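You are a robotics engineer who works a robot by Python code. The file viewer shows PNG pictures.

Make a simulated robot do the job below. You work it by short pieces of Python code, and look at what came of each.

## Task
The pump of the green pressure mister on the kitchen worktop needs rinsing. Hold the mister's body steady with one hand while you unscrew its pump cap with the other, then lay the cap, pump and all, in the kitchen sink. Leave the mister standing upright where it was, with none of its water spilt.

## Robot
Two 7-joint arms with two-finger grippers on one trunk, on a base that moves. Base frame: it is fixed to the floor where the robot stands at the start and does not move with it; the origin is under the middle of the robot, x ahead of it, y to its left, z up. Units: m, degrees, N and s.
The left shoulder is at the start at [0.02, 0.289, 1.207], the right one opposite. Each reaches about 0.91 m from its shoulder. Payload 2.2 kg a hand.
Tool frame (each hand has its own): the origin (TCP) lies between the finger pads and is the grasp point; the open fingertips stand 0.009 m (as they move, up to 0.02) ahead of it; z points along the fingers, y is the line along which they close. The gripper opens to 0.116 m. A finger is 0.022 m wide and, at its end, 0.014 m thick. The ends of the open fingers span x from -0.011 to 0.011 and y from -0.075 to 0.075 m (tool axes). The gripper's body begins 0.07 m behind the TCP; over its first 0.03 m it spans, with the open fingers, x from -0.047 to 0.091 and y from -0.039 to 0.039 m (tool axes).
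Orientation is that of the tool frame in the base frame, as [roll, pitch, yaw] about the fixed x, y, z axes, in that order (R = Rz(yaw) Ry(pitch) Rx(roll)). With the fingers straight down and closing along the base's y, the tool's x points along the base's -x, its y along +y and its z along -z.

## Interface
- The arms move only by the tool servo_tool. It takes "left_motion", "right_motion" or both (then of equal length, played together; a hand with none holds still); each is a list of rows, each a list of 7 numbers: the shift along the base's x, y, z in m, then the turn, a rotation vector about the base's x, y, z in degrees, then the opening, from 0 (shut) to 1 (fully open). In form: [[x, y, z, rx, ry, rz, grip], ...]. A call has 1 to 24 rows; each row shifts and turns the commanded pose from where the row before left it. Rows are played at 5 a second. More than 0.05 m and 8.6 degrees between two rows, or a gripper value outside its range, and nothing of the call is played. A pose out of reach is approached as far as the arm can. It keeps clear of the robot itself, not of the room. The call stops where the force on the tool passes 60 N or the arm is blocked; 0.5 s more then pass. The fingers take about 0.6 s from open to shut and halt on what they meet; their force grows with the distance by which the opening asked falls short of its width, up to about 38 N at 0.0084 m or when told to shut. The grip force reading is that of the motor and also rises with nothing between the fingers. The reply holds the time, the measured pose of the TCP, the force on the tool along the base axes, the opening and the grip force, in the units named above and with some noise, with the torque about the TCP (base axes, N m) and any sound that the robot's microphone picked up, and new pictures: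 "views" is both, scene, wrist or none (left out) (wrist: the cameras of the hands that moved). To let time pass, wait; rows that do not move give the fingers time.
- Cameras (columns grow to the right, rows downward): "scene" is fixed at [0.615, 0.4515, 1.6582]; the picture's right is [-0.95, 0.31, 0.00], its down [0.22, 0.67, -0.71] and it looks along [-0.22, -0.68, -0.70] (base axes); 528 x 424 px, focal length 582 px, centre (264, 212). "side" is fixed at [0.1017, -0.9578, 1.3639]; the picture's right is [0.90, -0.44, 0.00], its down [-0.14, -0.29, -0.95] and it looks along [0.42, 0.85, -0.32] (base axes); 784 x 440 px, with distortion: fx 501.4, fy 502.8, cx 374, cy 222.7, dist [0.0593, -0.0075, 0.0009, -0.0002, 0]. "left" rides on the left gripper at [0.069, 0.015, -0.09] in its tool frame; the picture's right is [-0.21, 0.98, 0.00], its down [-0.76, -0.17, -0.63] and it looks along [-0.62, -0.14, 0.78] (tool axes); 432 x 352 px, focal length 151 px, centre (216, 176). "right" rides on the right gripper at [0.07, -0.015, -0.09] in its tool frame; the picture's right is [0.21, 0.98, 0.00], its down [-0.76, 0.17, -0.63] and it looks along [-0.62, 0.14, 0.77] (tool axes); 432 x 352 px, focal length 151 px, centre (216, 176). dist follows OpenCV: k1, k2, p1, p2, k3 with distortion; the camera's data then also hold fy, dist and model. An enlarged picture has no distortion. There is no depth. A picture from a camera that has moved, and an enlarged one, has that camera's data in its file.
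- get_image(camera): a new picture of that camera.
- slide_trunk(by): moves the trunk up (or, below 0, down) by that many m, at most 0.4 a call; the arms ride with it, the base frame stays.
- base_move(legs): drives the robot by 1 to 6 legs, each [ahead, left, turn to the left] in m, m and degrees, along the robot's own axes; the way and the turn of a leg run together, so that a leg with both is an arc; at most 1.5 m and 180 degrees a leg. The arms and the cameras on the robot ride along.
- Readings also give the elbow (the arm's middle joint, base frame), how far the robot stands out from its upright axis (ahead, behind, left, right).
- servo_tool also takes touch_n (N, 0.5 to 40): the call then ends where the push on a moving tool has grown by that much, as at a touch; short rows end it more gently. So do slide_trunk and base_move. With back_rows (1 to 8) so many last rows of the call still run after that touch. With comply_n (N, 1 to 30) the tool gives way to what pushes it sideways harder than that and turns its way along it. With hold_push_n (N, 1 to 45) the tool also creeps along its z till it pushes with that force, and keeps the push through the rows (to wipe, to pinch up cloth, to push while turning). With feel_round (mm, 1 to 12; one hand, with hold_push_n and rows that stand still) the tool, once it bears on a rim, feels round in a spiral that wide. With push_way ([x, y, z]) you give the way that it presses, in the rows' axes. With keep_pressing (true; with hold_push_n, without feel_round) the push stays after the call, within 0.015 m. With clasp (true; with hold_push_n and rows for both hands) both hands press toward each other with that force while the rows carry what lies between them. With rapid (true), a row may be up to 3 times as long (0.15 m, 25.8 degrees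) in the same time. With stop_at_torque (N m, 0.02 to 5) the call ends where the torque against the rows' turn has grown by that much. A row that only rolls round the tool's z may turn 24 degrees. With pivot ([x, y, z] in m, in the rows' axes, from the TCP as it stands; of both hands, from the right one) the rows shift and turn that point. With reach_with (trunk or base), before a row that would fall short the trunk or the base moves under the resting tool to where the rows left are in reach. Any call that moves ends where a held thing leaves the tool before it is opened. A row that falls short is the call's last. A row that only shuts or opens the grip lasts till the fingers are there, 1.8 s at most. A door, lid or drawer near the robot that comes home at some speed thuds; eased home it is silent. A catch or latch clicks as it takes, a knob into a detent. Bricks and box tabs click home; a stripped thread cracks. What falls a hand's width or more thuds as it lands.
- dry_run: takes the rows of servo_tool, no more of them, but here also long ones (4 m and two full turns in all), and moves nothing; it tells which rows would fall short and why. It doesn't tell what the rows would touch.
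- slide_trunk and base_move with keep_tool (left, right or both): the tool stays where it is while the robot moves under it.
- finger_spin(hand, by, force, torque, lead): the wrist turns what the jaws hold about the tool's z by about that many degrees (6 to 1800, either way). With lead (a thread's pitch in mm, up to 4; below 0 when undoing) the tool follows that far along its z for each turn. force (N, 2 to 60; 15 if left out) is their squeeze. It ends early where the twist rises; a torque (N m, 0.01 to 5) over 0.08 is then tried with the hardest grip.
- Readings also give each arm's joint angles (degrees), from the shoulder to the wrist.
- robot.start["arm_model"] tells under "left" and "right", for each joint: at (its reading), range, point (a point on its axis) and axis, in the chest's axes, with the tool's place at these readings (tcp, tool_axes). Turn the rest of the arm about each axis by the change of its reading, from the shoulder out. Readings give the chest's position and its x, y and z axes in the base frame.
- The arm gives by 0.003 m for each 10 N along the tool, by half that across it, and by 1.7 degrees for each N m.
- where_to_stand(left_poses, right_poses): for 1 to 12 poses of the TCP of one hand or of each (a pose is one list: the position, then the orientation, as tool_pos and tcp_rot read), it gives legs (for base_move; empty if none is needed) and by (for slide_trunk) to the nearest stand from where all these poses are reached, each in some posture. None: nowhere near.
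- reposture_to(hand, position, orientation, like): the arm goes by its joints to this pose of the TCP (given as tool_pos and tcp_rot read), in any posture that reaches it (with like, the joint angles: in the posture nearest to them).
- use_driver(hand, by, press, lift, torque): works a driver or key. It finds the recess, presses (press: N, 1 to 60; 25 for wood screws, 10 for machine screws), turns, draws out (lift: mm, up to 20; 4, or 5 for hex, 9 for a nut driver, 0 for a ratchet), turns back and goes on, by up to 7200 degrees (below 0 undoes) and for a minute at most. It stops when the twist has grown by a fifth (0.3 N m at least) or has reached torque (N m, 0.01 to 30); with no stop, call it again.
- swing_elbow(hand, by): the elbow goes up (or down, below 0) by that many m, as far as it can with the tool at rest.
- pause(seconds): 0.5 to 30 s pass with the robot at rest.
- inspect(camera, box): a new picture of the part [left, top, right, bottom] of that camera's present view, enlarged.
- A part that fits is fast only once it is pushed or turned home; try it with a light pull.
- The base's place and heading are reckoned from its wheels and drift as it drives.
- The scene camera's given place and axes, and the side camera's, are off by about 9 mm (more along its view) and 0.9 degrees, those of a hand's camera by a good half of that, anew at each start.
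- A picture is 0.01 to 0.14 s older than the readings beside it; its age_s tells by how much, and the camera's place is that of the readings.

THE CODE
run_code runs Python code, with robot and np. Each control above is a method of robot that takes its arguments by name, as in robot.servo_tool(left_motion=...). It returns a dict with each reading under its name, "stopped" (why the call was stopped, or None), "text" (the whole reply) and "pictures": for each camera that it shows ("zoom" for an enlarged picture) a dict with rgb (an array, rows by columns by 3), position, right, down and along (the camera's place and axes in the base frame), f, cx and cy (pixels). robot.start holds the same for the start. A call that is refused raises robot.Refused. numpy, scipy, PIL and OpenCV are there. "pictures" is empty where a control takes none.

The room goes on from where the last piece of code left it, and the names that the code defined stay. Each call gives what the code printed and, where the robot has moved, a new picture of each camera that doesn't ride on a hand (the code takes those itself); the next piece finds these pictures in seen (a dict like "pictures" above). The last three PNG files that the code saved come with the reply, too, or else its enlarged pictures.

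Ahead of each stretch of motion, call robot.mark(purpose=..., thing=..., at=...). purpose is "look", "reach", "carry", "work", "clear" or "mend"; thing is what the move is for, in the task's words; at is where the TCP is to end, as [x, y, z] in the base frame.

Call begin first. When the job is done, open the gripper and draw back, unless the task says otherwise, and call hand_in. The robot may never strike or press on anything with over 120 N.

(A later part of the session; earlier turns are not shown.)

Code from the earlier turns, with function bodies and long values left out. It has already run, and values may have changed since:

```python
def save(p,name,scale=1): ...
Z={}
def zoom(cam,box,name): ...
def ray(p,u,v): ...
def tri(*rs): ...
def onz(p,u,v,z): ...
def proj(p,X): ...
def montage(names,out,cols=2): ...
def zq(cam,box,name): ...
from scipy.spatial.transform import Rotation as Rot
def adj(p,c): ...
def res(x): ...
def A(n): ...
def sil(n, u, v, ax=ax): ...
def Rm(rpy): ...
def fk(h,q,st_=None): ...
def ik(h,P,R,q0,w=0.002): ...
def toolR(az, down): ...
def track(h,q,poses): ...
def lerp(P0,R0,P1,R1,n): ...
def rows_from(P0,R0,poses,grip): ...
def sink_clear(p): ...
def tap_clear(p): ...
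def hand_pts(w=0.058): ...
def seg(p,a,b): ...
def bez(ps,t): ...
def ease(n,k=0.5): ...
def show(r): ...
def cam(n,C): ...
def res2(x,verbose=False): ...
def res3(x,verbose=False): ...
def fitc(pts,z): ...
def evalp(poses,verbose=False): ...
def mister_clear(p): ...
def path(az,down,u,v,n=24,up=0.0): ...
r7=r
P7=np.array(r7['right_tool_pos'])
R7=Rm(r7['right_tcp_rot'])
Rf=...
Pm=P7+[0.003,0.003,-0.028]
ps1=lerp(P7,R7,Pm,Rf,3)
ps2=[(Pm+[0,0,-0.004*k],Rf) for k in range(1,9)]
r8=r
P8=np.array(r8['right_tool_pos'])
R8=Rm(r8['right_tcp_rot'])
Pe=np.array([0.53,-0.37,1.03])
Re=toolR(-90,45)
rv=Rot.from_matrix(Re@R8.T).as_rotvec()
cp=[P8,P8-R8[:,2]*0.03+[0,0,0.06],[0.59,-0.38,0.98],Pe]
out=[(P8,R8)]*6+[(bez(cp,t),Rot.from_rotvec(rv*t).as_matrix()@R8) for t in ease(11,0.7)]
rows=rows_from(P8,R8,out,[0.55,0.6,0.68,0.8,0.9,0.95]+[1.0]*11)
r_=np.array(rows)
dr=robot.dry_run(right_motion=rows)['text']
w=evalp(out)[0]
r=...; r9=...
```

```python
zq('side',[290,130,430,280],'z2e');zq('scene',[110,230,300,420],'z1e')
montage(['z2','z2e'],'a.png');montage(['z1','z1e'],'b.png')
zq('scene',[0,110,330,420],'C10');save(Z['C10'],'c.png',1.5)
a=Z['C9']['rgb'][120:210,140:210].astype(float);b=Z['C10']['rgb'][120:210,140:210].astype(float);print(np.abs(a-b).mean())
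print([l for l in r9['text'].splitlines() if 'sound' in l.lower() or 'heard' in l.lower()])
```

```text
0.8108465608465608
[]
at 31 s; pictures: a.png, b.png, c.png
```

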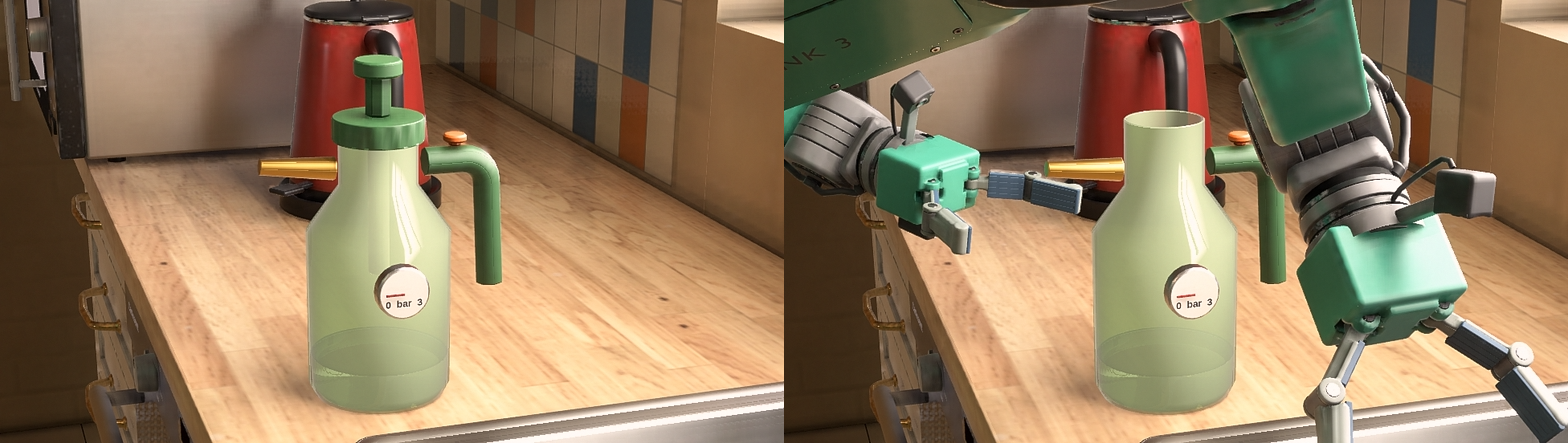

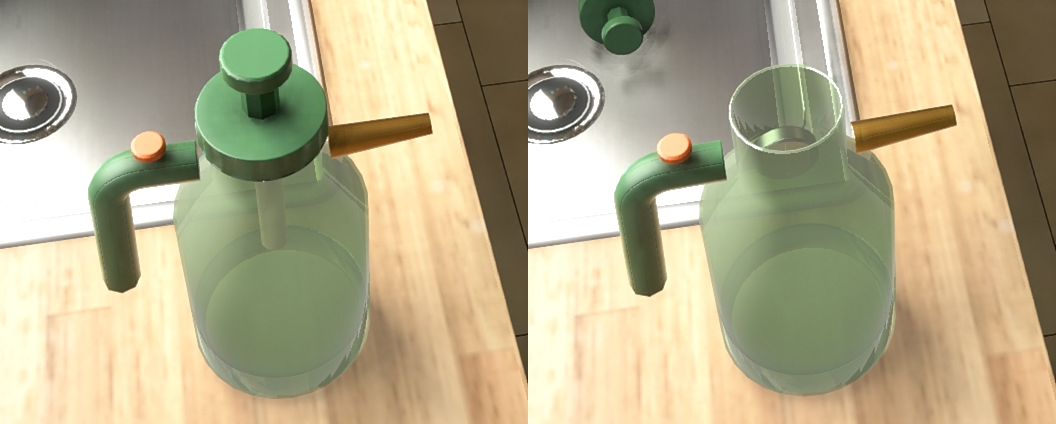

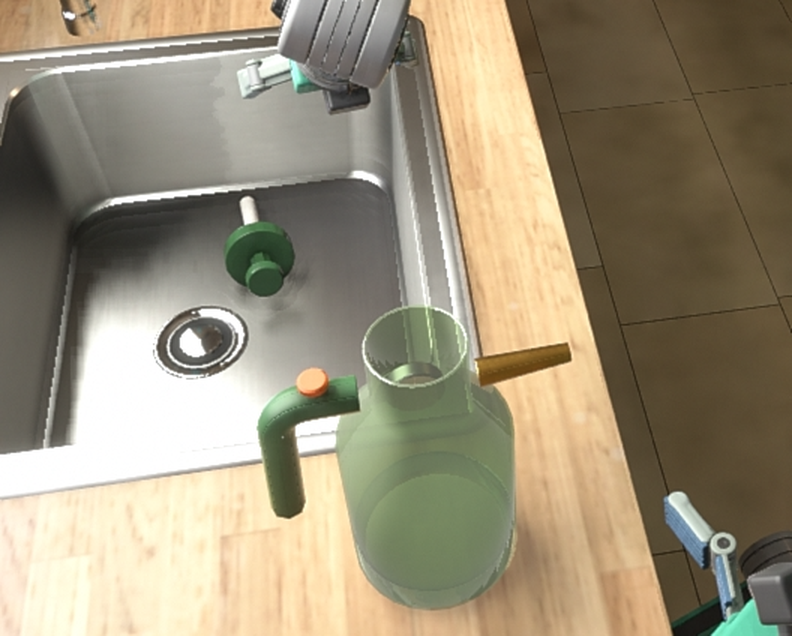

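Request:
hand_in()

```text
Handed in.
```

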